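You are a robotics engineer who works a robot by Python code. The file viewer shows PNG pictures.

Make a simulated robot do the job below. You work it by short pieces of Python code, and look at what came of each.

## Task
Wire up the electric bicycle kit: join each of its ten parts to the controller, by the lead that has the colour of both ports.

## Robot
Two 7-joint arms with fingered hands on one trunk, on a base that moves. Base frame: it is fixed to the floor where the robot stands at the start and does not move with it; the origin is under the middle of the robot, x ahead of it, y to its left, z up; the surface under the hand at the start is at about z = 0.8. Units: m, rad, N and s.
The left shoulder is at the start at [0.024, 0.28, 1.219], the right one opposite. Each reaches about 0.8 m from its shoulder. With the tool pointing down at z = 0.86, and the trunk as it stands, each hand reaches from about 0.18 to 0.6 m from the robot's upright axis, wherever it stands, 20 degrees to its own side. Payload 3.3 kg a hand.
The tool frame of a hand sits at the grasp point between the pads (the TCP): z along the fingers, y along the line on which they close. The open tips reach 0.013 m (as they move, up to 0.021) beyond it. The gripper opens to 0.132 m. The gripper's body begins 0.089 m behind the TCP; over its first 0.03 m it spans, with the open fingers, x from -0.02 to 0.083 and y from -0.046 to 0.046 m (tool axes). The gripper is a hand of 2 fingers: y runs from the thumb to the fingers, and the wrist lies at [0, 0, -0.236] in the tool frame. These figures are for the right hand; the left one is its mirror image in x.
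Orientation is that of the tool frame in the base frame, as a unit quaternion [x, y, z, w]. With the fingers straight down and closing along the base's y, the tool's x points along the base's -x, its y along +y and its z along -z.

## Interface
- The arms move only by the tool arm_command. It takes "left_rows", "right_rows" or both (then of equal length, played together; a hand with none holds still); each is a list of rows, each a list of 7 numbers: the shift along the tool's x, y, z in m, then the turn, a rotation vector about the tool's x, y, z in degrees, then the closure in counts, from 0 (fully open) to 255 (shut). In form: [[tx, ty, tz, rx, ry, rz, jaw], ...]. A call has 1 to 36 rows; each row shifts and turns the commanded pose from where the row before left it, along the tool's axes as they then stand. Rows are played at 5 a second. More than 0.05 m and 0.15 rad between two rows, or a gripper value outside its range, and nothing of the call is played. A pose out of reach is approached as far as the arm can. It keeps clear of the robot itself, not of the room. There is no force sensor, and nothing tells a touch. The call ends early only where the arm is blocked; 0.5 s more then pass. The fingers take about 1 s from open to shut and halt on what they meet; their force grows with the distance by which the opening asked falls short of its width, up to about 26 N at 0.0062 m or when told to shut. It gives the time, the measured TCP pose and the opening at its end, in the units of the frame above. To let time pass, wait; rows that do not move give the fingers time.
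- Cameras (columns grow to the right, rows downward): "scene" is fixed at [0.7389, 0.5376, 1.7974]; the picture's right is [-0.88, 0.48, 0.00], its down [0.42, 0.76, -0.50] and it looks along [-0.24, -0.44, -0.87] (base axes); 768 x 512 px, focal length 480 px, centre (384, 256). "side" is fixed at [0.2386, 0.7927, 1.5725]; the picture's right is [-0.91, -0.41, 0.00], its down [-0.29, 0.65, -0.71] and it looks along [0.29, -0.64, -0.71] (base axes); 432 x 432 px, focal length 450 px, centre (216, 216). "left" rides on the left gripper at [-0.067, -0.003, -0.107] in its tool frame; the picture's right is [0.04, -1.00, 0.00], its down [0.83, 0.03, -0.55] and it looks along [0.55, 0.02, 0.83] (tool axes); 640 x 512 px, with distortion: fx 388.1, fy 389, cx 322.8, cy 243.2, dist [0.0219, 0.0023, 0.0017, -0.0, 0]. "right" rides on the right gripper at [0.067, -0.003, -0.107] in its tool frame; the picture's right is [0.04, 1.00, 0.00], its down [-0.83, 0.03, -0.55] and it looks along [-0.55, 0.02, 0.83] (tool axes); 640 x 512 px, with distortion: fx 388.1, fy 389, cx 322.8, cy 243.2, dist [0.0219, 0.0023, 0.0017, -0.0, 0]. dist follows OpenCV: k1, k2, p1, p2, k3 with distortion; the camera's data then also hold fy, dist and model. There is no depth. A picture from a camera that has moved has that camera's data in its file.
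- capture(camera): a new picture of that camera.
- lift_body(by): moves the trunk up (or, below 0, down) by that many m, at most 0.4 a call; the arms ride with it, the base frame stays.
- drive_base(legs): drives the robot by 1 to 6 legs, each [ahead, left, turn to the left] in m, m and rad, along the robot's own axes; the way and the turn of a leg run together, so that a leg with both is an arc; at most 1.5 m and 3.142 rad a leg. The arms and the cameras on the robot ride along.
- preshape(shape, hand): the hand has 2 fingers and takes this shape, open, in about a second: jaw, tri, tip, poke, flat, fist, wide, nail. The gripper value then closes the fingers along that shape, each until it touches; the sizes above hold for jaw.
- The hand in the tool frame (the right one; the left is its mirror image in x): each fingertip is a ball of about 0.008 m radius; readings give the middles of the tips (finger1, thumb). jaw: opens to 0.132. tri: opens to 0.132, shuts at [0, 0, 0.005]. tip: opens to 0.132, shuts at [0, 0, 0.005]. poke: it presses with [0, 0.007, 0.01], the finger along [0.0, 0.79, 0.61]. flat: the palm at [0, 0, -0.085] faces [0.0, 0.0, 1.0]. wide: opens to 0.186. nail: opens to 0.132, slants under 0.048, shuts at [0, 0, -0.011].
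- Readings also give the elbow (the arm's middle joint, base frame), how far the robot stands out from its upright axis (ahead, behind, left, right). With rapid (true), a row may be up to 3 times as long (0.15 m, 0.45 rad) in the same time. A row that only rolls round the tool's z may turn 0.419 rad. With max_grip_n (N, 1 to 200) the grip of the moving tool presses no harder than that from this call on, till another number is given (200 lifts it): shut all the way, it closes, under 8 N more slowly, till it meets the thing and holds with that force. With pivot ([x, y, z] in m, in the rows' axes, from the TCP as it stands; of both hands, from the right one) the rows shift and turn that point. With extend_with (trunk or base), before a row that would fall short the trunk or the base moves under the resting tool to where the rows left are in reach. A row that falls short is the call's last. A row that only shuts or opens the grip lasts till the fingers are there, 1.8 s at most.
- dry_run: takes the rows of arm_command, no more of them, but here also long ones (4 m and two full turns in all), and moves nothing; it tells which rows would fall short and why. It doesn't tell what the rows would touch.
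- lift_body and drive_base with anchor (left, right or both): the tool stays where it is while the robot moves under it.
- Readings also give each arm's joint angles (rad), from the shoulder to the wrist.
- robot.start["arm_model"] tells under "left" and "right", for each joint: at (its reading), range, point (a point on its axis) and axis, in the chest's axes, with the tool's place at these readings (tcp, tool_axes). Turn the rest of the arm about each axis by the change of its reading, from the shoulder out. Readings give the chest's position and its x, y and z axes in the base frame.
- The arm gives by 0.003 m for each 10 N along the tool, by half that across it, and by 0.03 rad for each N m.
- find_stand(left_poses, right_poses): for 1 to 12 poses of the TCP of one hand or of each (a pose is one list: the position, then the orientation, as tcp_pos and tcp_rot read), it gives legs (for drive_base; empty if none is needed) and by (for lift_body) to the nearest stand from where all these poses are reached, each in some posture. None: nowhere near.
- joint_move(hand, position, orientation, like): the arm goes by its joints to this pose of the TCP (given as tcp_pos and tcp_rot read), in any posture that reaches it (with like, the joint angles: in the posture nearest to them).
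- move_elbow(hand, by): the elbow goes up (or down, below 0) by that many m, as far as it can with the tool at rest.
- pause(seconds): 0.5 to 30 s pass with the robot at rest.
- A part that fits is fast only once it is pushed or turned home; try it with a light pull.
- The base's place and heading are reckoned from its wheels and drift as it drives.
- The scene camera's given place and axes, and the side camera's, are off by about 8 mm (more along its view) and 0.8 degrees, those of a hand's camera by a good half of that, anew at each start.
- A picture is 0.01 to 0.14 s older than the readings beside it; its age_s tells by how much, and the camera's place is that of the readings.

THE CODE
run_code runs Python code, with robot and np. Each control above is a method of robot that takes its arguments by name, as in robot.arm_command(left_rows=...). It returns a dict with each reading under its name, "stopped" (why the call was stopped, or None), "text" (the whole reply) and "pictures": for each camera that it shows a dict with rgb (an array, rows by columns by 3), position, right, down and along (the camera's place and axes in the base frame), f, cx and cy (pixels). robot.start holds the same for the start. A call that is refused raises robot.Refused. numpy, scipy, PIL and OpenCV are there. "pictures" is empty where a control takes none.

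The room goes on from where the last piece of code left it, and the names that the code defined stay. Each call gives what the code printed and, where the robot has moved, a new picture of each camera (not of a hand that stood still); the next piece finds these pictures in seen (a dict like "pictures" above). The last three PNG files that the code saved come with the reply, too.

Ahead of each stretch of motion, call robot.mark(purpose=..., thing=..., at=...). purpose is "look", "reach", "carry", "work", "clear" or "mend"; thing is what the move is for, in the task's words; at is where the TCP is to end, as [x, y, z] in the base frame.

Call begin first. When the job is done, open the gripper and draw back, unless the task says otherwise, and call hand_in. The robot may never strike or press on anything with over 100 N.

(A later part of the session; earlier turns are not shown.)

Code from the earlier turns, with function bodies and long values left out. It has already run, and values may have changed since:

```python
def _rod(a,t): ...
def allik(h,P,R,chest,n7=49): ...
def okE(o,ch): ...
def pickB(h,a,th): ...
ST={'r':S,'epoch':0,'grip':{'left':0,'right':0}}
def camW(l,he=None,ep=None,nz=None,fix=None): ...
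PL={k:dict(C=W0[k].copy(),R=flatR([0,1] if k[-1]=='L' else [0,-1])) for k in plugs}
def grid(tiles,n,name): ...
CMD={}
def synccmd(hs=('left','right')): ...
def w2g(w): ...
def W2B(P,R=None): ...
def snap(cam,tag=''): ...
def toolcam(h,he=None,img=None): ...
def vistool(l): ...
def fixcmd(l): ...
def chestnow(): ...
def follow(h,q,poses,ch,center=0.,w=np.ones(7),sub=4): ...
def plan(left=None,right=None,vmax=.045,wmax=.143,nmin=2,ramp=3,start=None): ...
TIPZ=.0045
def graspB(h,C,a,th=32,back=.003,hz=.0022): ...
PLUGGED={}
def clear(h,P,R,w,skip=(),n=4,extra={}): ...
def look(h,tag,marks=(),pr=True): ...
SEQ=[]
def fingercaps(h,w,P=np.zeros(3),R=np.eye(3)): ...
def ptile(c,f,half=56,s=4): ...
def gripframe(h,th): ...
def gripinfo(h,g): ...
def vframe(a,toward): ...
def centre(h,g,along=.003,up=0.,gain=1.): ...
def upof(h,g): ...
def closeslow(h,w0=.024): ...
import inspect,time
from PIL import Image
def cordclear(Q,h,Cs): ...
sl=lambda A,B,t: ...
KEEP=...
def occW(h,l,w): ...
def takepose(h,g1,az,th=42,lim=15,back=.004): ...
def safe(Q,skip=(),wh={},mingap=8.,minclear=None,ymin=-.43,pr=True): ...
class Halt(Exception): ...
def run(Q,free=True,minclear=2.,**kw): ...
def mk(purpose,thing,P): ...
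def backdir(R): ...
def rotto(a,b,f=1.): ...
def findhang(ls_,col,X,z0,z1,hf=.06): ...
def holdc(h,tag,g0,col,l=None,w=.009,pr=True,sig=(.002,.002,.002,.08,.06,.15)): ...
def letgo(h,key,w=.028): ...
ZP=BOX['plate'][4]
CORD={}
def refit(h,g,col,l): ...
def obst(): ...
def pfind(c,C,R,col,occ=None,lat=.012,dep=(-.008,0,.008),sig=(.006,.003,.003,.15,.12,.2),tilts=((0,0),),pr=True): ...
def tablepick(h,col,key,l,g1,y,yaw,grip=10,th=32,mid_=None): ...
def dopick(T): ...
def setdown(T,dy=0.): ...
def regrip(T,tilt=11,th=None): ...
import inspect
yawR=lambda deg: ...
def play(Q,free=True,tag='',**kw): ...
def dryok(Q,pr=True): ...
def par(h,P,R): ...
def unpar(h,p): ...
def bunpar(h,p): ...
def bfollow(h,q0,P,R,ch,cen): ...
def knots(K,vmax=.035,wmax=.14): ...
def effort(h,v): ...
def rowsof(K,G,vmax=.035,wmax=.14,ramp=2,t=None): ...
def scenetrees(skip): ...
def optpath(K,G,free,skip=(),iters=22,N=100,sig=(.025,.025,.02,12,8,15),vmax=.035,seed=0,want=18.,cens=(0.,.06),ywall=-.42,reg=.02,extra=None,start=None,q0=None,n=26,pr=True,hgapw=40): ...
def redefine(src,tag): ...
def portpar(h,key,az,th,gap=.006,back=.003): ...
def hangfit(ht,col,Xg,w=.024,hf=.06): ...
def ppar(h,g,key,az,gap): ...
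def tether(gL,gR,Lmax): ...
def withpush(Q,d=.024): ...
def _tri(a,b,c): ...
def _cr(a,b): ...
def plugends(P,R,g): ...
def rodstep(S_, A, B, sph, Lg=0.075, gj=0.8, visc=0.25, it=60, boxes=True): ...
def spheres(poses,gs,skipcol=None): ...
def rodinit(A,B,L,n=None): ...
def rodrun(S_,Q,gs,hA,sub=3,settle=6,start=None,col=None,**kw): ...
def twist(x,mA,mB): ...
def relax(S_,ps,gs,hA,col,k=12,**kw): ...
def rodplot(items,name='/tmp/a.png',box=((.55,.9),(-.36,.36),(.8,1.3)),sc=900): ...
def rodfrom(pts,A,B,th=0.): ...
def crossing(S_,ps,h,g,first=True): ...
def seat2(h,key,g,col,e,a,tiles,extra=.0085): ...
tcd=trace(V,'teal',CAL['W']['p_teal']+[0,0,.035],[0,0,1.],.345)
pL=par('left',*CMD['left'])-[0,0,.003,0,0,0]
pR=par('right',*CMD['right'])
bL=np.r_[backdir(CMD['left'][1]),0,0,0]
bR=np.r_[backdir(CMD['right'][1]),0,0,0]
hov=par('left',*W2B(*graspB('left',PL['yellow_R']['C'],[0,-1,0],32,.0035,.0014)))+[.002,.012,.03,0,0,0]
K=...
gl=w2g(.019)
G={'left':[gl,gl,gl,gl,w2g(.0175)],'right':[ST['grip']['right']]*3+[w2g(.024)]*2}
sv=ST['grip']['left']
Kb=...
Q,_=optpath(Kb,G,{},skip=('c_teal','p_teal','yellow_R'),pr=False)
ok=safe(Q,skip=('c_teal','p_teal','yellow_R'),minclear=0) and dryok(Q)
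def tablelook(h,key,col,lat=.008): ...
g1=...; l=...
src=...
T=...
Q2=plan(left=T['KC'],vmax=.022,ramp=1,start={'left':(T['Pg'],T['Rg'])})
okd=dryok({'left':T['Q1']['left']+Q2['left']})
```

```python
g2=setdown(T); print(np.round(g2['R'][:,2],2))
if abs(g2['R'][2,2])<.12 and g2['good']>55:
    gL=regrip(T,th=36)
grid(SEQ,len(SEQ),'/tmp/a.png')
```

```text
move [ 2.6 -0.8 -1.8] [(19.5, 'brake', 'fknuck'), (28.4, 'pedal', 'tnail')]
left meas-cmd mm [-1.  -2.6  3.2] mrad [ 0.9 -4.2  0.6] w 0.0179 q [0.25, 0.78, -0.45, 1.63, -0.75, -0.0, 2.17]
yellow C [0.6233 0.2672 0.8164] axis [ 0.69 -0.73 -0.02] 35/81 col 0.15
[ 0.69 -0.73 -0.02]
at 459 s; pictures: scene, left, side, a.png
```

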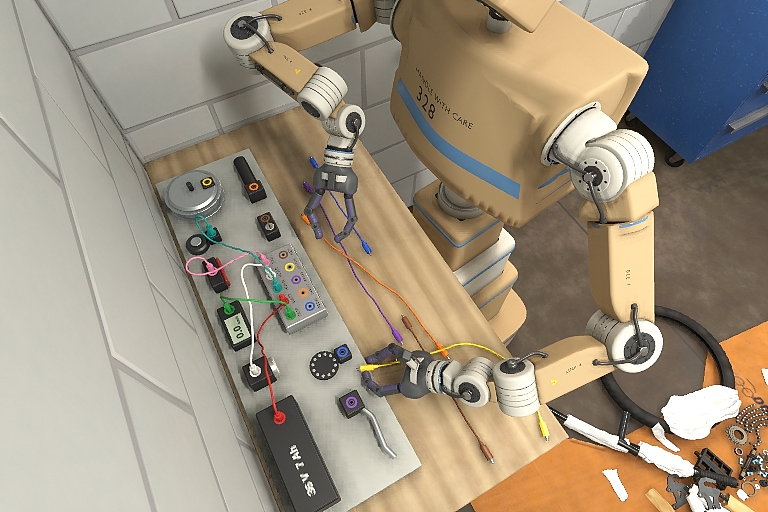

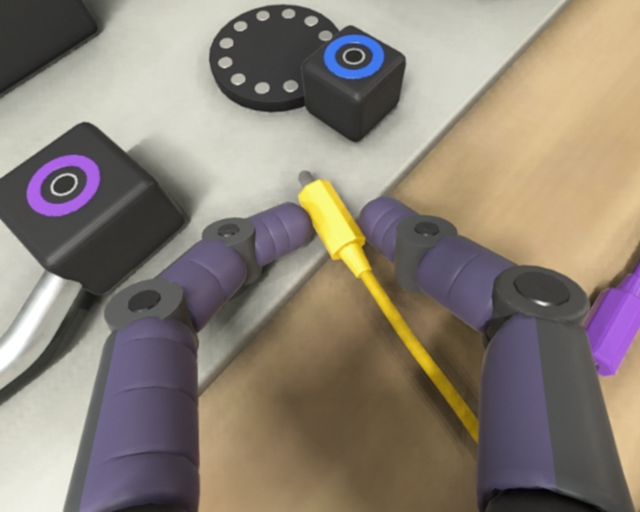

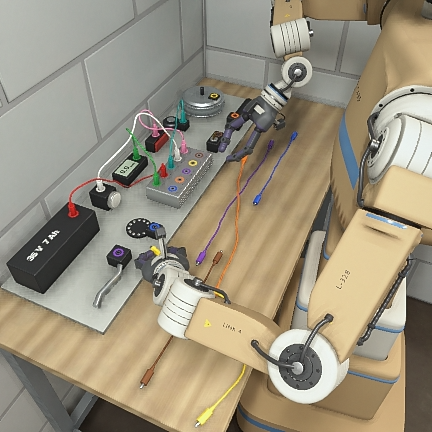

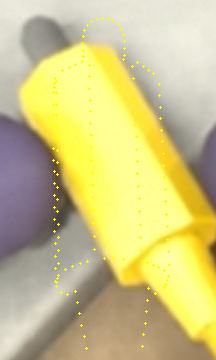

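```python
l=look('left','lying',pr=False); c=camW(l); best=None
for yw in(60,68,76,84):
    a=np.array([np.sin(np.radians(yw)),-np.cos(np.radians(yw)),0]); k=pfind(c,np.array([.6235,.2675,ZP+.00625]),vframe(a,[0,0,1.]),'yellow',occ=occW('left',l,.019),lat=.005,dep=(0,),sig=(.001,.003,.003,.15,.05,.2))
    if best is None or k['good']>best['good']: best=k
g2=best; T.update(g2=g2,l2=l); Image.fromarray(ptile(c,g2,(50,60),4)).save('/tmp/a.png')
yw0=np.degrees(np.arctan2(g2['R'][0,2],-g2['R'][1,2])); print('yaw',yw0)
def regpose(h,g,yaw,th,tilt,back):
    s=-1 if h=='left' else 1; a=np.array([np.sin(np.radians(yaw)),s*np.cos(np.radians(yaw)),0]); Gp=g['C']-g['R'][:,2]*back; Gp[2]=ZP+.0064; R=pickB(h,a,th)
    for sg in(1,-1):
        R2=_rod(a,sg*np.radians(tilt))@R; yv=R2[:,1]*np.sign(R2[0,1])
        if yv[2]>=0: break
    return Gp-R2[:,2]*TIPZ,R2
for yw in(yw0,yw0-10,yw0-20):
  for back in(.004,.0065):
    print(round(yw),back,[(tl,clear('left',*regpose('left',g2,yw,34,tl,back),.013,skip=('table',),n=1)[0]) for tl in(0,5,10)])
```

```text
yellow C [0.6239 0.2654 0.8174] axis [ 0.95 -0.32  0.02] 94/119 col 0.83
yellow C [0.6239 0.2654 0.8173] axis [ 0.95 -0.32  0.02] 95/116 col 0.83
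yellow C [0.6239 0.2654 0.8174] axis [ 0.95 -0.32  0.02] 95/116 col 0.83
yellow C [0.617  0.2666 0.8153] axis [ 1.   -0.08  0.04] 27/61 col 0.49
yaw 71.07121226842513
71 0.004 [(0, (-1.9, 'plate', 'fnail')), (5, (-2.9, 'plate', 'tnail')), (10, (-3.2, 'plate', 'tnail'))]
71 0.0065 [(0, (-1.9, 'plate', 'fnail')), (5, (-0.9, 'plate', 'tnail')), (10, (-2.1, 'plate', 'tnail'))]
61 0.004 [(0, (-1.9, 'plate', 'fnail')), (5, (-0.9, 'plate', 'tnail')), (10, (-2.1, 'plate', 'tnail'))]
61 0.0065 [(0, (-1.9, 'plate', 'fnail')), (5, (-0.5, 'plate', 'fnail')), (10, (-0.7, 'plate', 'tnail'))]
51 0.004 [(0, (-1.9, 'plate', 'fnail')), (5, (-0.5, 'plate', 'fnail')), (10, (-0.4, 'plate', 'tnail'))]
51 0.0065 [(0, (-1.9, 'plate', 'fnail')), (5, (-0.5, 'plate', 'fnail')), (10, (0.8, 'plate', 'fball'))]
at 459 s; pictures: a.png
```

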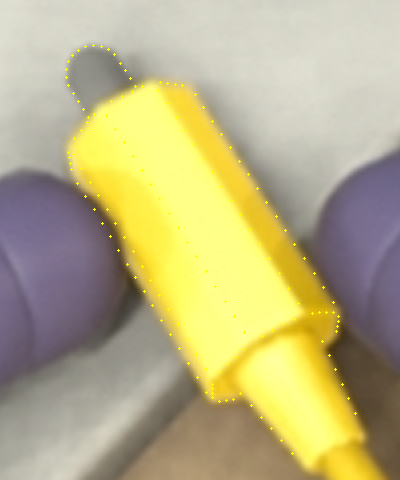

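```python
h='left'; fixcmd(l); Pt,Rt=W2B(*regpose(h,g2,59,34,7,.0055)); P,R=CMD[h]; gc=w2g(.019)
mk('reach','yellow lead',Pt); play({h:[((P+Pt)/2+[0,0,.0007],sl(R,Rt,.5),gc),(Pt,Rt,gc)]},free=False)
l=look(h,'around',pr=False); c=camW(l); SEQ.clear()
g2=pfind(c,g2['C'],g2['R'],'yellow',occ=occW('left',l,.019),lat=.004,dep=(0,),sig=(.001,.003,.003,.15,.05,.2)); P,R=vistool(l)
g=holdc(h,'around',dict(C=R.T@(g2['C']-P),R=R.T@g2['R']),'yellow',l=l,w=.018); grid(SEQ,1,'/tmp/a.png')
```

```text
left vis-cmd mm [-2.2 -0.9  3.6] mrad [ 1.5 -6.4  0.3]
Traceback (most recent call last):
  File "code321", line 2, in <module>
    mk('reach','yellow lead',Pt); play({h:[((P+Pt)/2+[0,0,.0007],sl(R,Rt,.5),gc),(Pt,Rt,gc)]},free=False)
                                  ~~~~^^^^^^^^^^^^^^^^^^^^^^^^^^^^^^^^^^^^^^^^^^^^^^^^^^^^^^^^^^^^^^^^^^^
  File "code284", line 5, in play
    r=robot.arm_command(**{h+'_rows':mkrows(h,q) for h,q in part.items()},**kw); log(r,tag)
Refused: row 1 steps farther than a row can; nothing moved
at 459 s; pictures: scene, side
```

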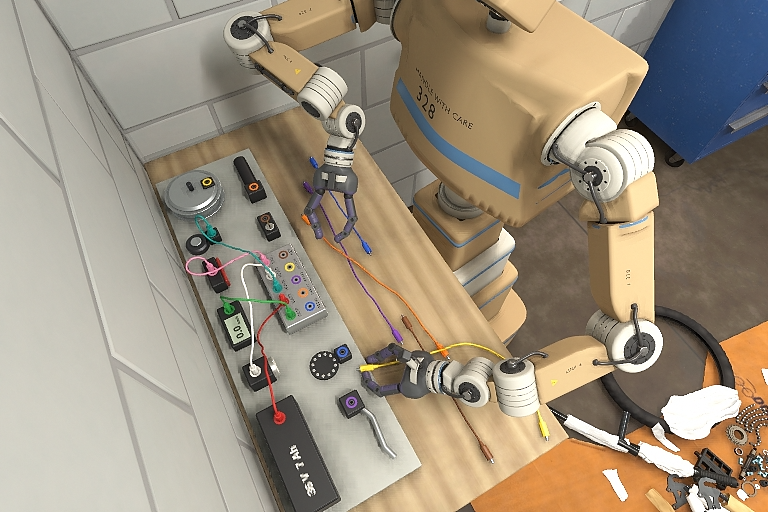

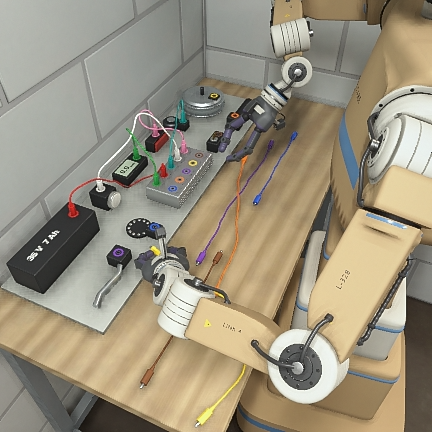

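```python
play({h:[(P+(Pt-P)*u+[0,0,.0007*(u<1)],sl(R,Rt,u),gc) for u in(.33,.68,1)]},free=False)
l=look(h,'around',pr=False); c=camW(l); SEQ.clear()
g2=pfind(c,g2['C'],g2['R'],'yellow',occ=occW('left',l,.019),lat=.004,dep=(0,),sig=(.001,.003,.003,.15,.05,.2)); P,R=vistool(l)
g=holdc(h,'around',dict(C=R.T@(g2['C']-P),R=R.T@g2['R']),'yellow',l=l,w=.018); grid(SEQ,1,'/tmp/a.png')
```

```text
left meas-cmd mm [ 2.7 -2.2  2.9] mrad [-5.1 -2.9  0.3] w 0.0183 q [0.03, 0.7, -0.41, 1.9, -0.44, -0.43, 2.13]
yellow C [0.6241 0.266  0.8184] axis [ 0.97 -0.25  0.01] 115/131 col 0.75
around    up -1.2 side 1.0 along 3.7 theta 31.9 yaw 16.8 roll 6.8 (97/111) col 0.75 w 0.0183
at 460 s; pictures: scene, left, side, a.png
```

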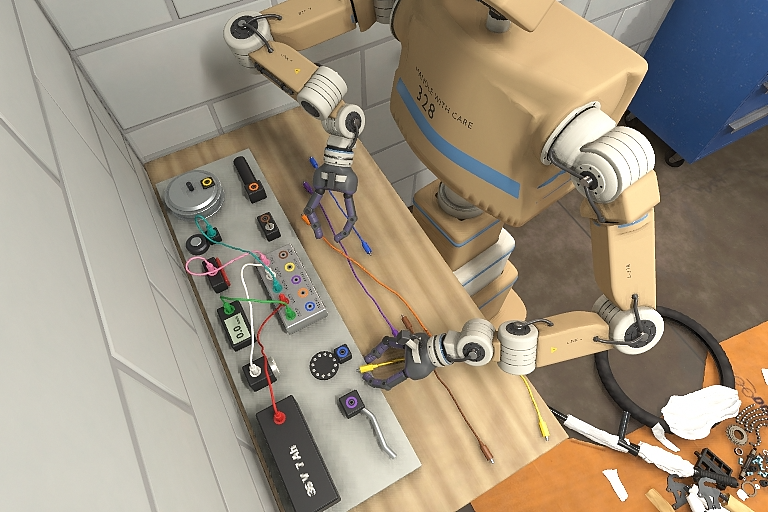

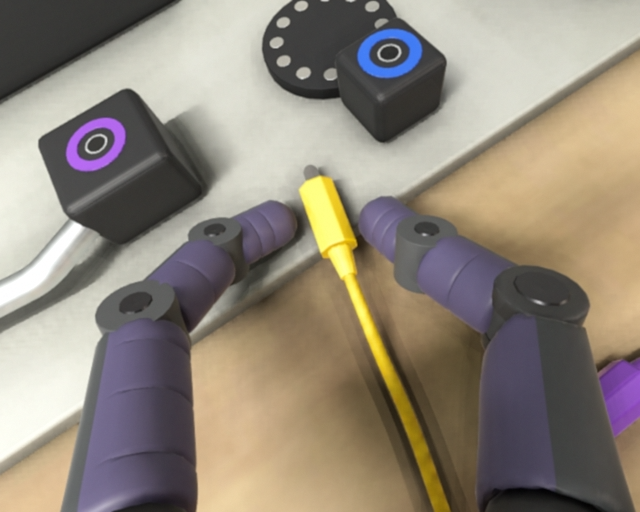

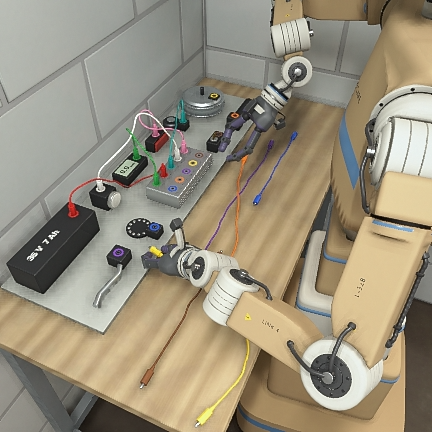

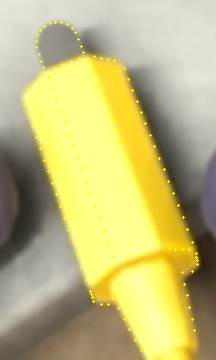

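```python
P,R=CMD[h]; B_=P+R[:,2]*TIPZ; R2=yawR(7)@R; P2=B_-R2[:,2]*TIPZ+[-.0008,0,-.0006]
play({h:[((P+P2)/2,sl(R,R2,.6),w2g(.0155)),(P2,R2,w2g(.0115)),(P2,R2,255.)]},free=False)
l=look(h,'shut',pr=False); best=None
for yw in(0,5,10):
    Fr=gripframe(h,32); k=holdc(h,'shut',dict(C=np.array([0,0,TIPZ])+Fr@[-.001,0,.004],R=rotto(Fr[:,2],Fr[:,2]+[0,np.tan(np.radians(yw)),0])@Fr),'yellow',l=l)
    if best is None or k['good']>best['good']: best=k; tl=SEQ[-1]
gL=best; grid([tl],1,'/tmp/a.png')
```

```text
left meas-cmd mm [0.9 0.  3.5] mrad [-3.6 -4.6 -1. ] w 0.0166 q [-0.04, 0.64, -0.41, 1.96, -0.3, -0.55, 2.08]
shut      up -0.0 side 0.7 along 3.4 theta 32.2 yaw 4.3 roll 3.0 (79/109) col 0.79 w 0.0166
shut      up 0.0 side 0.7 along 3.3 theta 32.2 yaw 4.3 roll 3.1 (78/109) col 0.79 w 0.0166
shut      up -0.0 side 0.7 along 3.4 theta 32.2 yaw 4.3 roll 3.1 (77/110) col 0.79 w 0.0166
at 461 s; pictures: scene, left, side, a.png
```

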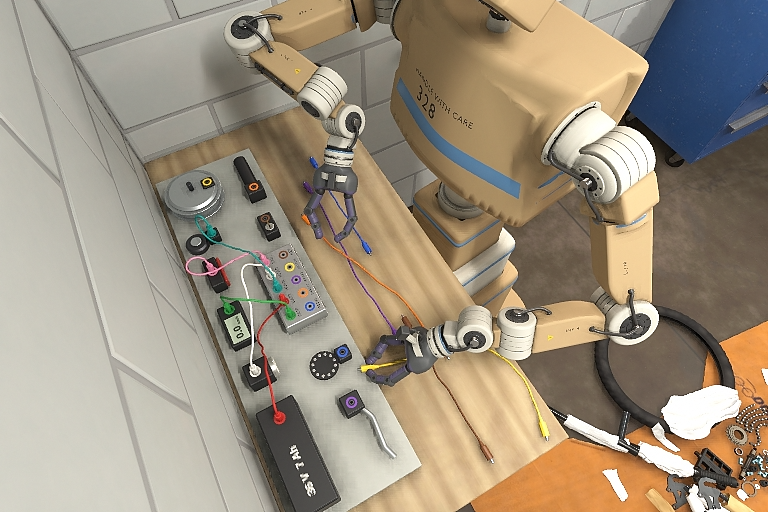

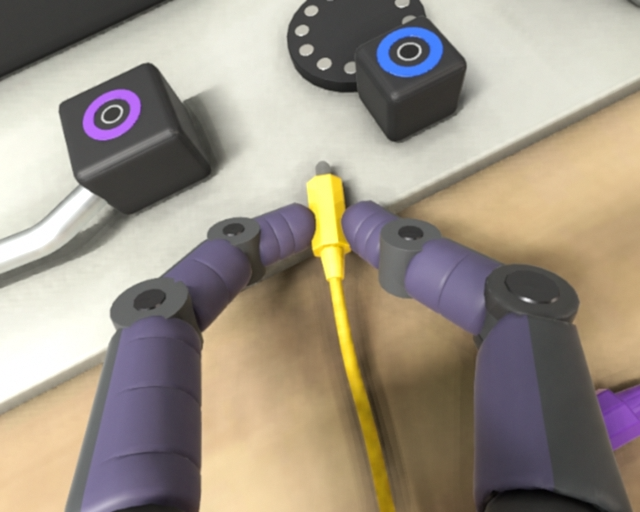

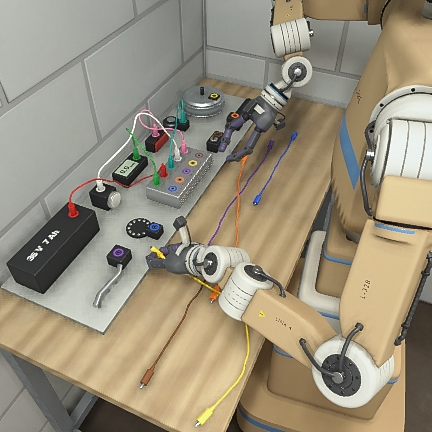

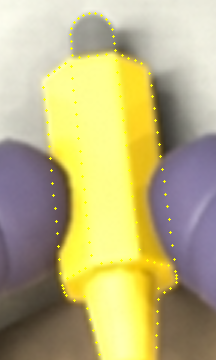

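```python
synccmd(('left',)); pL=par('left',*CMD['left']); pR=par('right',*CMD['right']); ch=chestnow()
o=okE(allik('right',*CMD['right'],ch,241),ch); print(np.round(o[::6],2))
eR=portpar('right','p_yellow',-3,48); eL=portpar('left','c_yellow',-25,37)
KLc=np.array([pL+[-.008,.004,.045,0,-2,2],[.595,.24,1.02,-42,12,48],[.575,.18,1.19,-58,6,82],[.565,.13,1.30,-62,15,97],[.575,.10,1.22,-55,32,135],[.595,.075,1.10,-48,50,183],[.62,.04,.99,-40,58,205],[.655,0,.925,-28,54,186],eL])
KRc=np.array([pR+[0,.002,0,0,0,0],[.555,.04,.915,50,44,180],[.54,.11,.89,52,43,180],[.575,.185,.88,52,42,180],[.645,.02,.93,40,42,180],[.695,-.15,.945,18,42,180],[.735,-.26,.94,3,42,180],eR+[-.004,.004,.03,0,0,0],eR])
qlow=o[np.argmin(np.abs(o[:,10]-.97)+(o[:,9]>-.2))][:7]; print(qlow)
fr={'left':[(1,(.015,.015,.01,10,8,8)),(2,(.01,.01,.01,10,8,8)),(3,(.005,.008,0,10,4,3)),(4,(.012,.012,.012,8,8,8)),(5,(.012,.012,.012,8,6,5)),(6,(.008,.008,.008,6,5,4))],'right':[(4,(.008,.012,.008,10,8,6)),(5,(.01,.01,.01,10,8,6)),(6,(.01,.01,.01,8,6,4))]}
G={'left':255.,'right':w2g(.02)}
Qc,Kc=optpath({'left':KLc,'right':KRc},G,fr,q0={'right':qlow},skip=('motorport','c_yellow'),iters=20,vmax=.032,reg=.05,n=44,want=12)
print(np.round(follow('right',qlow,Qc['right'],ch,.02)[::4],2))
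```

```text
[[ 0.37  0.18 -1.1   2.3   1.26 -1.62 -2.33  0.2   0.38 -0.29  0.95]
 [ 1.53  0.42 -1.84  2.31 -0.91 -0.92  0.88  0.2   0.56 -0.33  1.2 ]
 [ 2.06  0.03 -2.54  2.32 -0.17 -0.88  1.03  0.02  0.54 -0.23  1.33]]
[ 0.3665557   0.18345685 -1.09628389  2.30496134  1.26402988 -1.62162133 -2.325     ]
left end q [1.31, -0.04, -1.54, 1.43, -1.04, -0.74, 0.62] elbow [0.47, 0.28, 1.14] min y 0.278 margin 0.26
   clearance 21.2 (mid 51.9) body 0.144
right end q [0.15, 0.09, 0.31, 1.99, -0.45, -1.28, -1.19] elbow [0.34, -0.3, 0.94] min y -0.416 margin -0.13
   clearance 19.7 (mid 37.9) body -0.028
   gap 173 {'leftlen': 6.7, 'leftlim': 0.4, 'rightlen': 4.0, 'rightlim': 76.7, 'rightbody': 44.3, 't': 4.1}
cost 171.2 -> 139.8 37 s
left [[0.607, 0.273, 0.867, -19.0, 31.0, 10.0], [0.599, 0.241, 1.018, -42.0, 6.0, 46.0], [0.584, 0.178, 1.192, -62.0, 1.0, 83.0], [0.571, 0.142, 1.3, -73.0, 11.0, 97.0], [0.579, 0.105, 1.227, -67.0, 27.0, 138.0], [0.609, 0.078, 1.095, -57.0, 39.0, 182.0], [0.622, 0.042, 0.99, -46.0, 49.0, 206.0], [0.655, 0.0, 0.925, -28.0, 54.0, 186.0], [0.668, -0.007, 0.887, -25.0, 53.0, 180.0]]
right [[0.571, 0.003, 0.925, 49.0, 45.0, 180.0], [0.555, 0.04, 0.915, 50.0, 44.0, 180.0], [0.54, 0.11, 0.89, 52.0, 43.0, 180.0], [0.575, 0.185, 0.88, 52.0, 42.0, 180.0], [0.632, -0.036, 0.945, 37.0, 50.0, 199.0], [0.697, -0.141, 0.953, 9.0, 40.0, 179.0], [0.745, -0.251, 0.924, -2.0, 36.0, 181.0], [0.746, -0.314, 0.927, -3.0, 42.0, 180.0], [0.75, -0.318, 0.897, -3.0, 42.0, 180.0]]
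[[ 0.36  0.17 -1.09  2.29  1.26 -1.62 -2.34  0.    0.38 -0.29  0.95]
 [ 0.34  0.14 -1.1   2.27  1.23 -1.58 -2.32  0.    0.37 -0.28  0.95]
 [ 0.28  0.07 -1.11  2.23  1.21 -1.51 -2.34  0.    0.36 -0.26  0.94]
 [ 0.05 -0.18 -0.95  2.1   1.05 -1.34 -2.54  0.    0.28 -0.2   0.94]
 [ 0.01 -0.31 -0.89  1.87  0.67 -1.18 -2.26  0.    0.27 -0.16  0.95]
 [ 0.18 -0.29 -0.81  1.78  0.48 -1.26 -2.09  0.    0.32 -0.16  0.95]
 [ 0.3  -0.03 -0.77  2.11  0.55 -1.63 -2.17  0.    0.36 -0.24  0.95]
 [ 0.33  0.17 -0.66  2.25  0.57 -1.71 -1.97  0.    0.38 -0.29  0.95]
 [ 0.49  0.52 -0.9   2.24  0.48 -1.57 -1.06  0.    0.42 -0.38  0.99]
 [ 0.22  0.5  -0.49  2.09  0.42 -1.31 -1.2   0.    0.36 -0.39  0.97]
 [ 0.18 -0.    0.26  2.09 -0.11 -1.39 -1.54  0.    0.34 -0.27  0.94]]
at 461 s; pictures: none, as the robot has not moved
```

```python
for az,th in((-15,50),(-3,55),(10,55)):
    print(az,th); o=okE(allik('right',*unpar('right',portpar('right','p_yellow',az,th)),ch,121),ch); print(np.round(o[::4],2))
KRc[4]=[.645,.02,.93,40,35,180]; eR=portpar('right','p_yellow',-10,52); KRc[-1]=eR; KRc[-2]=eR+[-.004,.004,.03,0,0,0]; KRc[1:4,4]=38
fr={'right':[(1,(.01,.01,.01,10,8,8)),(2,(.005,.005,.005,6,4,4)),(4,(.015,.015,.01,14,12,10)),(5,(.015,.015,.012,14,12,10)),(6,(.01,.01,.01,10,8,6))]}
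Qc,Kc=optpath({'left':Kc['left'],'right':KRc},G,fr,skip=('motorport','c_yellow'),iters=24,vmax=.032,reg=.04,n=44,want=12)
print(np.round(follow('right',np.array(ST['r']['right_joint angles']),Qc['right'],ch,.02)[::3],2))
```

```text
-15 50
[[ 0.23 -0.02 -0.07  1.95  1.04 -1.14 -2.25  0.38  0.36 -0.25  0.94]
 [ 0.22  0.13 -0.2   1.95  1.03 -1.2  -2.05  0.44  0.36 -0.29  0.94]
 [ 0.21  0.26 -0.31  1.95  0.98 -1.25 -1.85  0.48  0.36 -0.33  0.95]
 [ 0.21  0.36 -0.37  1.96  0.89 -1.28 -1.65  0.55  0.36 -0.36  0.95]
 [ 0.21  0.44 -0.41  1.97  0.76 -1.31 -1.45  0.54  0.36 -0.38  0.96]
 [ 0.21  0.51 -0.43  1.98  0.61 -1.33 -1.25  0.53  0.36 -0.4   0.97]
 [ 0.21  0.56 -0.43  1.99  0.44 -1.34 -1.05  0.52  0.36 -0.41  0.98]
 [ 0.21  0.61 -0.42  2.    0.25 -1.34 -0.85  0.52  0.36 -0.42  0.99]
 [ 0.22  0.65 -0.41  2.    0.05 -1.34 -0.65  0.52  0.37 -0.43  0.99]
 [ 0.25  0.69 -0.41  2.   -0.14 -1.34 -0.45  0.52  0.37 -0.44  1.  ]
 [ 0.28  0.72 -0.41  1.99 -0.33 -1.34 -0.25  0.52  0.38 -0.45  1.01]
 [ 0.33  0.76 -0.44  1.99 -0.52 -1.33 -0.05  0.53  0.39 -0.45  1.02]
 [ 0.4   0.79 -0.5   1.98 -0.68 -1.32  0.15  0.54  0.4  -0.46  1.03]
 [ 0.49  0.84 -0.59  1.97 -0.82 -1.3   0.35  0.55  0.41 -0.46  1.05]
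 [ 0.61  0.88 -0.73  1.96 -0.93 -1.27  0.55  0.53  0.43 -0.47  1.07]
 [ 0.78  0.92 -0.94  1.95 -1.01 -1.23  0.75  0.46  0.44 -0.47  1.09]
 [ 1.01  0.95 -1.25  1.95 -1.04 -1.18  0.95  0.43  0.46 -0.47  1.12]
 [ 1.3   0.94 -1.64  1.95 -1.02 -1.11  1.15  0.45  0.48 -0.47  1.16]
 [ 1.58  0.86 -2.04  1.95 -0.96 -1.04  1.35  0.51  0.5  -0.45  1.21]
 [ 1.8   0.7  -2.4   1.96 -0.86 -0.96  1.55  0.17  0.52 -0.41  1.25]]
-3 55
[[ 0.07 -0.05  0.33  2.02 -0.17 -1.1  -1.55  0.35  0.31 -0.27  0.93]
 [ 0.04  0.1   0.23  2.02 -0.19 -1.09 -1.35  0.49  0.31 -0.31  0.93]
 [ 0.02  0.25  0.13  2.02 -0.2  -1.08 -1.15  0.49  0.31 -0.35  0.94]
 [ 0.01  0.42  0.01  2.02 -0.21 -1.07 -0.95  0.49  0.31 -0.39  0.95]
 [ 0.03  0.58 -0.11  2.02 -0.2  -1.05 -0.75  0.49  0.32 -0.43  0.98]
 [ 0.08  0.75 -0.27  2.02 -0.19 -1.04 -0.55  0.49  0.34 -0.46  1.  ]
 [ 0.19  0.91 -0.48  2.02 -0.17 -1.03 -0.35  0.49  0.36 -0.49  1.04]
 [ 0.39  1.05 -0.78  2.02 -0.14 -1.02 -0.15  0.49  0.38 -0.51  1.08]
 [ 0.73  1.15 -1.22  2.03 -0.11 -1.02  0.05  0.49  0.4  -0.51  1.12]
 [ 1.2   1.16 -1.79  2.03 -0.07 -1.01  0.25  0.49  0.43 -0.51  1.16]
 [ 1.58  1.07 -2.27  2.03 -0.03 -1.01  0.45  0.29  0.46 -0.5   1.2 ]
 [ 1.79 -0.36  2.53  2.02  0.21 -1.07  2.15  0.03  0.53 -0.15  1.25]]
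10 55
[[ 0.64 -0.4   1.36  1.91 -1.23 -1.29 -1.75  0.    0.42 -0.17  1.  ]
 [ 0.28 -0.09  0.81  1.91 -1.17 -1.07 -1.2   0.3   0.36 -0.26  0.94]
 [ 0.16  0.11  0.58  1.93 -1.04 -0.97 -1.    0.43  0.34 -0.31  0.94]
 [ 0.06  0.35  0.35  1.95 -0.87 -0.87 -0.8   0.57  0.32 -0.38  0.95]
 [ 0.02  0.61  0.11  1.96 -0.68 -0.79 -0.6   0.55  0.32 -0.44  0.98]
 [ 0.05  0.89 -0.18  1.97 -0.47 -0.73 -0.4   0.54  0.33 -0.49  1.03]
 [ 0.28  1.14 -0.64  1.98 -0.25 -0.69 -0.2   0.53  0.36 -0.52  1.1 ]
 [ 1.03  1.27 -1.61  1.98 -0.02 -0.68  0.    0.53  0.4  -0.53  1.16]
 [ 1.74  1.13 -2.54  1.98  0.21 -0.69  0.2   0.03  0.44 -0.51  1.22]
 [ 1.74 -0.07  2.37  1.92  1.12 -1.03  1.15  0.2   0.56 -0.24  1.24]
 [ 1.59 -0.23  2.13  1.91  1.22 -1.13  1.35  0.17  0.55 -0.19  1.2 ]
 [ 1.44 -0.34  1.91  1.9   1.26 -1.22  1.55  0.06  0.54 -0.17  1.17]]
left end q [1.31, -0.04, -1.54, 1.43, -1.04, -0.74, 0.62] elbow [0.47, 0.28, 1.14] min y 0.278 margin 0.26
   clearance 21.5 (mid 51.0) body 0.144
right end q [0.1, 0.44, -0.2, 2.01, 0.22, -1.23, -1.12] elbow [0.33, -0.39, 0.96] min y -0.388 margin 0.30
   clearance 21.8 (mid 39.8) body 0.033
   gap 178 {'leftlen': 6.7, 'leftlim': 0.4, 'rightlen': 3.9, 't': 3.9}
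cost 64.3 -> 14.9 44 s
left [[0.607, 0.273, 0.867, -19.0, 31.0, 10.0], [0.599, 0.241, 1.018, -42.0, 6.0, 46.0], [0.584, 0.178, 1.192, -62.0, 1.0, 83.0], [0.571, 0.142, 1.3, -73.0, 11.0, 97.0], [0.579, 0.105, 1.227, -67.0, 27.0, 138.0], [0.609, 0.078, 1.095, -57.0, 39.0, 182.0], [0.622, 0.042, 0.99, -46.0, 49.0, 206.0], [0.655, 0.0, 0.925, -28.0, 54.0, 186.0], [0.668, -0.007, 0.887, -25.0, 53.0, 180.0]]
right [[0.571, 0.003, 0.925, 49.0, 45.0, 180.0], [0.556, 0.039, 0.914, 52.0, 38.0, 179.0], [0.541, 0.11, 0.89, 52.0, 38.0, 180.0], [0.575, 0.185, 0.88, 52.0, 38.0, 180.0], [0.642, 0.019, 0.928, 31.0, 33.0, 181.0], [0.694, -0.147, 0.944, 9.0, 40.0, 179.0], [0.732, -0.257, 0.94, 2.0, 41.0, 180.0], [0.746, -0.313, 0.927, -10.0, 38.0, 180.0], [0.75, -0.317, 0.897, -10.0, 38.0, 180.0]]
[[ 1.38  0.45 -1.66  2.3  -1.06 -0.93  0.84  0.    0.55 -0.34  1.16]
 [ 1.33  0.45 -1.66  2.29 -0.98 -0.97  0.74  0.    0.54 -0.34  1.15]
 [ 1.2   0.5  -1.65  2.28 -0.69 -1.05  0.38  0.    0.53 -0.36  1.12]
 [ 1.11  0.47 -1.67  2.24 -0.45 -1.1   0.13  0.    0.52 -0.35  1.09]
 [ 1.07  0.35 -1.72  2.14 -0.33 -1.15  0.04  0.    0.52 -0.32  1.08]
 [ 1.04  0.19 -1.71  1.97 -0.32 -1.14  0.01  0.    0.52 -0.27  1.07]
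 [ 1.04  0.02 -1.64  1.66 -0.36 -1.   -0.02  0.    0.51 -0.22  1.07]
 [ 1.07  0.23 -1.64  1.89 -0.29 -1.15  0.02  0.    0.52 -0.28  1.07]
 [ 1.1   0.44 -1.67  2.1  -0.2  -1.31  0.06  0.    0.52 -0.34  1.09]
 [ 0.59  0.53 -0.99  2.21 -0.31 -1.45 -0.29  0.    0.44 -0.38  1.01]
 [ 0.24  0.38 -0.45  2.24 -0.16 -1.5  -0.82  0.    0.37 -0.36  0.96]
 [ 0.14  0.02  0.09  2.18 -0.13 -1.44 -1.44  0.    0.33 -0.28  0.94]
 [ 0.13  0.3  -0.04  2.13  0.02 -1.38 -1.19  0.    0.34 -0.35  0.95]
 [ 0.11  0.47 -0.2   2.04  0.14 -1.27 -1.03  0.    0.34 -0.4   0.96]]
at 461 s; pictures: none, as the robot has not moved
```

```python
K={'left':Kc['left'][:4]+np.array([[0]*6,[-.004,0,0,0,2,0],[-.012,0,0,0,2,0],[-.014,0,0,0,0,0]]),'right':np.array([pR+[0,.002,0,0,0,0],[.56,.035,.915,51,41,180],[.545,.095,.893,52,38,180],[.54,.135,.883,52,38,180]])}
G={'left':255.,'right':w2g(.024)}
Q,_=optpath(K,G,{},vmax=.03,pr=False)
ok=safe(Q,minclear=2) and dryok(Q)
def hangfit(ht,col,Xg,w=.024,hf=.06,tries=8):
    X0=None
    for i in range(tries):
        ls=[snap('scene'),snap('side'),look(ht,'v',pr=False)]; X=findhang(ls,col,Xg[:2],Xg[2]-.03,Xg[2]+.03,hf)
        if X0 is not None and np.linalg.norm(X-X0)<.0025: break
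        X0=X; time.sleep(.7)
    l=ls[2]; c=camW(l); g1=pfind(c,X,vframe([0,0,-1.],X-c['position']),col,occ=occW(ht,l,w),lat=.007,dep=(-.004,0,.004),sig=(.0025,.003,.003,.08,.12,.2)); return g1,X
KEEP['hangfit']=hangfit
if ok:
    mk('carry','yellow lead',Q['left'][-1][0]); r=play(Q); print(r['right_elbow']); SEQ.clear(); time.sleep(2)
    g1,X=hangfit('right','yellow',np.array([.585,.195,.875])); l=look('left','high',pr=False); gL=holdc('left','high',refit('left',gL,'yellow',l),'yellow',l=l); grid([ptile(g1['c'],g1,(36,60),3),SEQ[-1]],2,'/tmp/a.png')
```

```text
left n21 margin 0.25(q4) end [1.35, 0.86, -0.51, 2.03, -0.98, 0.45, 1.59] elbow y 0.45..0.54 z>0.98 clear ((11.2, 'plate', 'tnail'), 0)
right n21 margin 0.21(q4) end [1.09, 0.15, -1.76, 1.94, -0.34, -1.13, 0.09] elbow y -0.34..-0.26 z>1.08 clear ((66.8, 'blue_L', 'cam'), 20)
arm gap 0.234 hand gap ((193.3, 'tmid', 'fknuck'), 8)
left meas-cmd mm [ 5.4 -2.9 -3.7] mrad [ 3.3 10.9  5.4] w 0.0112 q [1.34, 0.82, -0.47, 2.04, -1.03, 0.42, 1.6]
right meas-cmd mm [-1.9  1.7  0.2] mrad [-4.7  2.9  0.5] w 0.0232 q [1.11, 0.13, -1.78, 1.96, -0.38, -1.16, 0.16]
[0.5248, -0.252, 1.0797]
yellow hangs at [0.591 0.13  0.876] score 14.0 views 2
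yellow hangs at [0.604 0.211 0.883] score 20.5 views 3
yellow hangs at [0.604 0.203 0.881] score 20.9 views 3
yellow hangs at [0.604 0.209 0.881] score 21.0 views 3
yellow hangs at [0.603 0.209 0.881] score 20.9 views 3
yellow C [0.5952 0.1977 0.8816] axis [ 0.03  0.01 -1.  ] 118/152 col 0.90
high      up -2.6 side 0.7 along 5.6 theta 33.3 yaw 1.0 roll 4.1 (80/113) col 0.91 w 0.0112
at 476 s; pictures: scene, right, left, side, a.png
```

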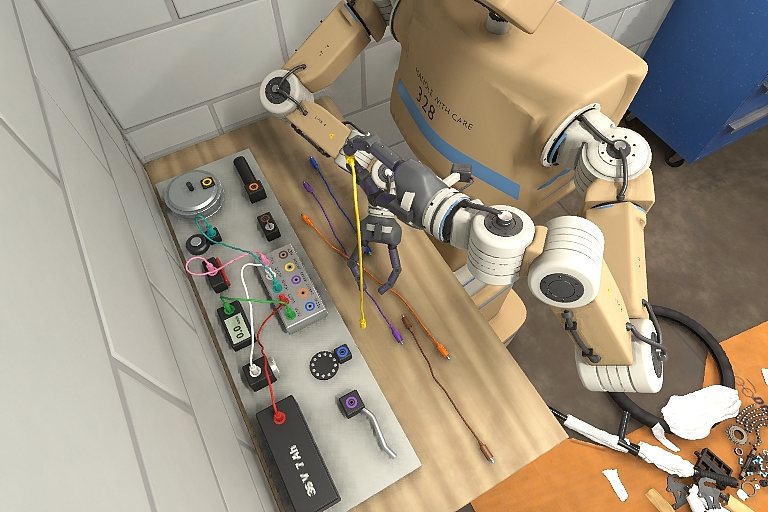

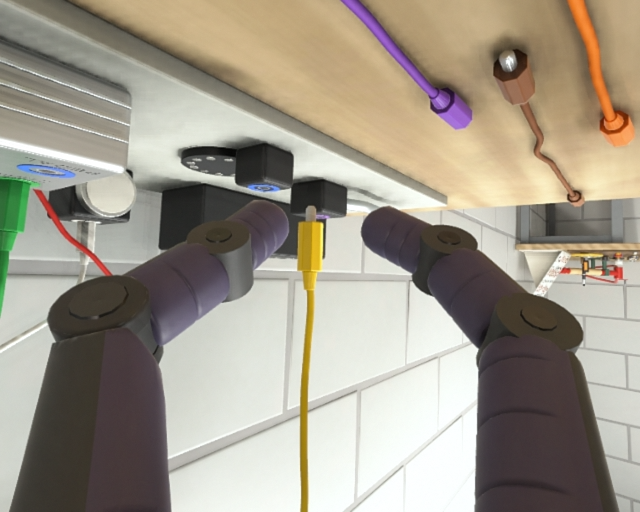

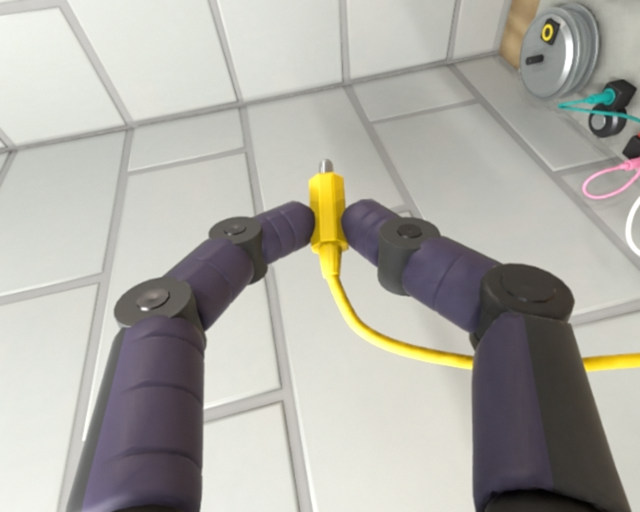

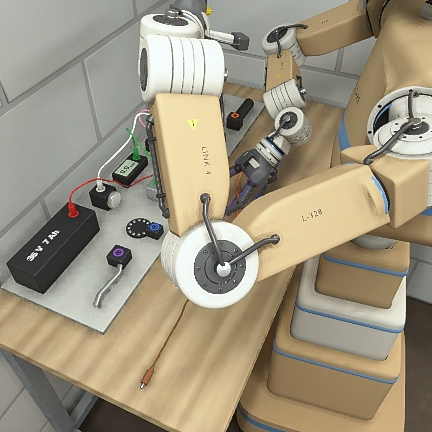

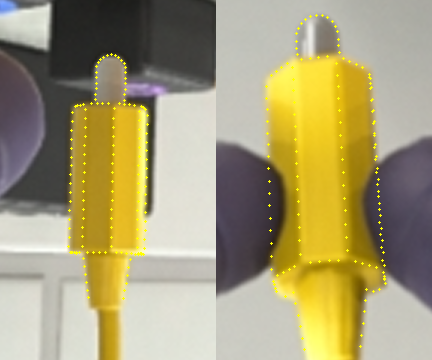

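```python
print(ST['r']['left_fingertips'])
P,R=CMD['left']; r=play({'left':[(P,R,255.)]},free=False,max_grip_n=12); print(r['left_fingertips'])
gL=holdc('left','eased',gL,'yellow'); t0_=SEQ[-1]
mk('reach','yellow lead',g1['C']); g1['C']=(g1['C']+X)/2
def take3(h,col,g1,az,th=42,lim=12,back=.004,w=.024,skip=(),mingap=6):
    l=look(h,'dangle',pr=False); fixcmd(l); Pa,Ra,d,daz=takepose(h,g1,az,th,lim,back); P,R=CMD[h]; gc=w2g(w); keys=[(Pa,Ra,gc)]
    if (Pa-P)@d>.022: keys=[(Pa-d*.018+[0,0,np.clip((P[2]-Pa[2])*.2,-.003,.003)],Ra,gc)]+keys
    Q=plan(**{h:keys},vmax=.014,ramp=1)
    if not dryok(Q): raise Halt('dry')
    run(Q,free=False,pr=False,skip=skip,mingap=mingap); SEQ.clear(); C,Rp=W2B(g1['C'],g1['R']); C_,R_=Ra.T@(C-Pa),Ra.T@Rp
    for it in range(3):
        q=snap(h,'around'); tc=toolcam(h,img=q['c']['rgb']); g=pfind(tc,C_,R_,col,occ=fingercaps(h,w),lat=.007,dep=(-.008,-.004,0,.004,.008),pr=False); g=holdc(h,'around',g,col,l=q,w=w)
        if g['good']<55 or g['cs']<.4: raise Halt('poor fit')
        if abs(upof(h,g))<.0012 and abs(g['C'][1]+.0006)<.0018 and .001<(g['C']-[0,0,TIPZ])@g['R'][:,2]<.007: break
        if it==2: raise Halt('not centred')
        P,R=centre(h,g,back); C_,R_=g['C']-R.T@(P-CMD[h][0]),g['R']; play({h:[(P,R,gc)]},free=False)
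    closeslow(h,w); return holdc(h,'shut',g,col)
KEEP['take3']=take3
gR=take3('right','yellow',g1,52,th=54)
gL=holdc('left','high',gL,'yellow'); grid([t0_]+SEQ,len(SEQ)+1,'/tmp/a.png')
```

```text
[[0.0001, 0.0117, 0.0038], [-0.0002, -0.0117, 0.0038]]
left meas-cmd mm [ 5.4 -2.8 -3.7] mrad [ 3.3 10.9  5.4] w 0.0124 q [1.34, 0.82, -0.47, 2.04, -1.03, 0.42, 1.6]
[[-0.0001, 0.0131, 0.005], [-0.0001, -0.0113, 0.0026]]
eased     up -2.8 side 0.8 along 5.8 theta 33.2 yaw 1.6 roll 4.2 (76/112) col 0.90 w 0.0124
right vis-cmd mm [-0.8 -0.7  0.6] mrad [-1.7  0.6  1.9]
right meas-cmd mm [ 0.6  0.6 -1.1] mrad [0.1 4.3 2.6] w 0.0232 q [1.26, 0.04, -1.84, 1.6, -0.25, -0.66, 0.01]
around    up 8.8 side 5.6 along 4.5 theta 54.7 yaw 1.0 roll -9.2 (96/144) col 0.90 w 0.0232
right meas-cmd mm [ 0.9 -0.6 -1.2] mrad [0.1 4.3 2.6] w 0.0232 q [1.25, 0.06, -1.85, 1.65, -0.23, -0.7, 0.0]
around    up -0.6 side 1.4 along 4.1 theta 55.9 yaw 0.9 roll -18.7 (98/145) col 0.91 w 0.0232
right meas-cmd mm [-1.6  0.9 -1.1] mrad [0.1 4.3 2.6] w 0.0232 q [1.25, 0.06, -1.84, 1.65, -0.24, -0.7, 0.0]
around    up 0.6 side -0.7 along 4.2 theta 55.1 yaw 1.1 roll -18.7 (102/146) col 0.92 w 0.0232
right meas-cmd mm [-1.3  0.8 -1.1] mrad [0.1 4.3 2.6] w 0.012 q [1.25, 0.06, -1.84, 1.65, -0.24, -0.7, 0.0]
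shut      up 4.4 side -0.4 along 2.6 theta 54.1 yaw -1.0 roll -21.5 (92/139) col 0.92 w 0.012
high      up -2.7 side 0.5 along 6.1 theta 34.0 yaw 2.8 roll 4.1 (78/111) col 0.91 w 0.0106
at 483 s; pictures: scene, right, side, a.png
```

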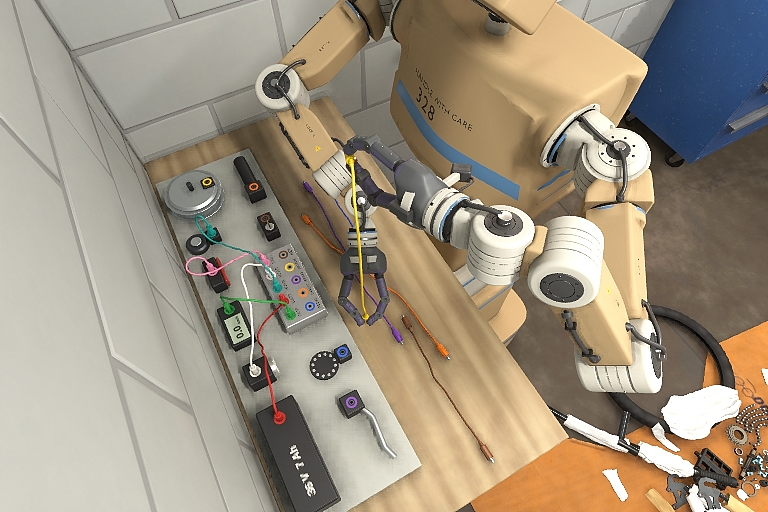

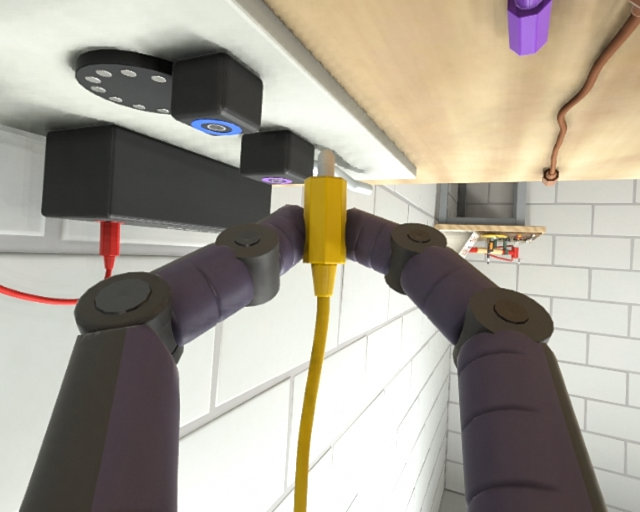

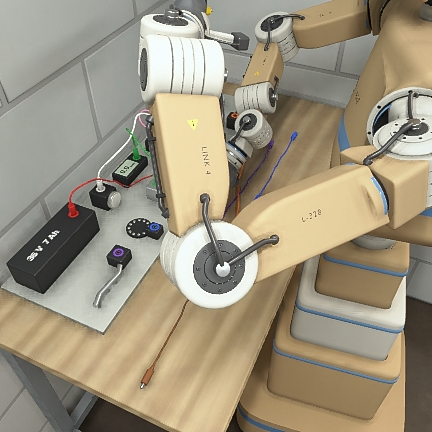

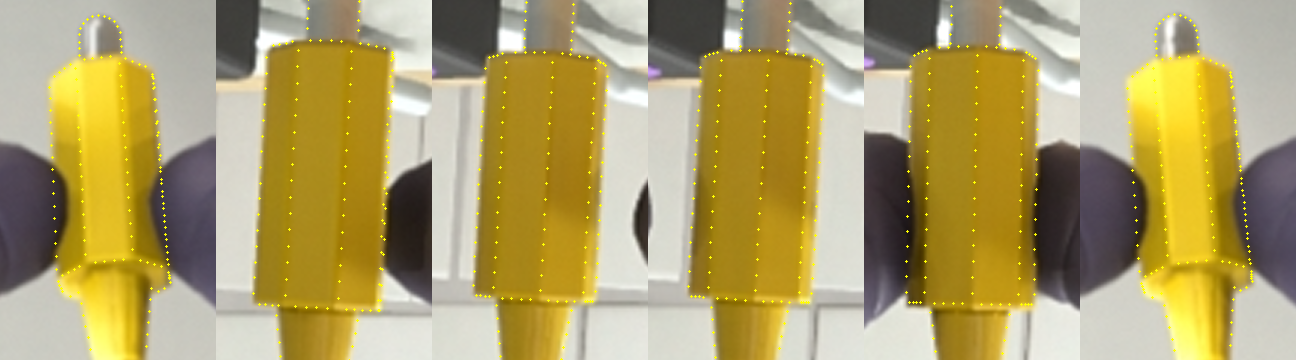

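```python
def flatturn(h,g,prefer=0):
    # turn about the plug's axis (tool frame) that brings the pads onto two flats
    a=g['R'][:,2]; ph=np.arctan2(g['R'][1,1],g['R'][1,0]); c=[ph-np.pi/4*k for k in range(-5,6)]; c=[-x for x in c]
    return min(c,key=lambda x:abs(x-np.radians(prefer)))
def around(h,col,C_,R_,w=.024,back=.004,prefer=0,n=4):
    gc=w2g(w)
    for it in range(n):
        q=snap(h,'around'); tc=toolcam(h,img=q['c']['rgb']); g=pfind(tc,C_,R_,col,occ=fingercaps(h,w),lat=.007,dep=(-.008,-.004,0,.004,.008),pr=False); g=holdc(h,'around',g,col,l=q,w=w)
        if g['good']<55 or g['cs']<.4: raise Halt('poor fit')
        tn=flatturn(h,g,prefer if it==0 else 0)
        if abs(upof(h,g))<.0012 and abs(g['C'][1]+.0006)<.0018 and .001<(g['C']-[0,0,TIPZ])@g['R'][:,2]<.007 and abs(tn)<np.radians(10): return g
        if it==n-1: raise Halt('not centred')
        P0_,R0_=CMD[h]; Cb,Rb=P0_+R0_@g['C'],R0_@g['R']; P,R=centre(h,g,back); m=1
        if abs(tn)>np.radians(7): Y=_rod(Rb[:,2],tn); P=Cb+Y@(P-Cb); R=Y@R; m=int(abs(tn)/.135)+1
        C_,R_=R.T@(Cb-P),R.T@Rb; play({h:[(P0_+(P-P0_)*u,sl(R0_,R,u),gc) for u in np.arange(1,m+1)/m]},free=False)
KEEP.update(flatturn=flatturn,around=around)
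h='right'; tn=flatturn(h,gR,15); P0_,R0_=CMD[h]; Cb,Rb=P0_+R0_@gR['C'],R0_@gR['R']; Y=_rod(Rb[:,2],tn)
gt=dict(gR); gt['C']=gR['C']*0+np.array([0,-.0005,TIPZ])+gR['R'][:,2]*.004; Cb=P0_+R0_@gt['C']; P=Cb+Y@(P0_-Cb); R=Y@R0_
print(np.degrees(tn),np.round(par(h,P,R),2),gripinfo(h,dict(C=R.T@(Cb-P),R=R.T@Rb,good=0,n=0)))
```

```text
23.527925605122142 [  0.59   0.2    0.89  39.98  34.17 180.89] up 0.0 side -0.6 along 4.0 theta 54.1 yaw -1.0 roll 0.0 (0/0)
at 483 s; pictures: none, as the robot has not moved
```

```python
mk('mend','yellow lead',P); gc=w2g(.024); SEQ.clear()
play({h:[(P0_,R0_,gc)]+[(P0_+(P-P0_)*u,sl(R0_,R,u),gc) for u in(.2,.48,.76,1)]},free=False); time.sleep(.8)
g=around(h,'yellow',R.T@(Cb-P),R.T@Rb); closeslow(h,.024); gR=holdc(h,'shut',g,'yellow')
gL=holdc('left','high',gL,'yellow'); grid(SEQ,len(SEQ),'/tmp/a.png')
```

```text
right meas-cmd mm [-1.   0.1 -0.8] mrad [1.4 6.6 8.1] w 0.0251 q [1.09, -0.1, -1.76, 1.61, -0.26, -1.21, 0.14]
around    up 5.6 side -2.9 along 8.1 theta 55.8 yaw -0.6 roll 22.0 (109/155) col 0.98 w 0.0251
Traceback (most recent call last):
  File "code329", line 3, in <module>
    g=around(h,'yellow',R.T@(Cb-P),R.T@Rb); closeslow(h,.024); gR=holdc(h,'shut',g,'yellow')
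  File "code328", line 15, in around
    C_,R_=R.T@(Cb-P),R.T@Rb; play({h:[(P0_+(P-P0_)*u,sl(R0_,R,u),gc) for u in np.arange(1,m+1)/m]},free=False)
                             ~~~~^^^^^^^^^^^^^^^^^^^^^^^^^^^^^^^^^^^^^^^^^^^^^^^^^^^^^^^^^^^^^^^^^^^^^^^^^^^^^
  File "code284", line 9, in play
    synccmd(tuple(Q)); raise Halt([x for x in r['text'].split('\n') if 'out of reach' in x])
                       ^^^^^^^^^^^^^^^^^^^^^^^^^^^^^^^^^^^^^^^^^^^^^^^^^^^^^^^^^^^^^^^^^^^^^
Halt: ["right hand out of reach, approached as far as the arm can: row 3 (row 3: the arm would meet the robot's body; short by 0.002 m and 0.122 rad)"]
at 488 s; pictures: scene, right, side
```

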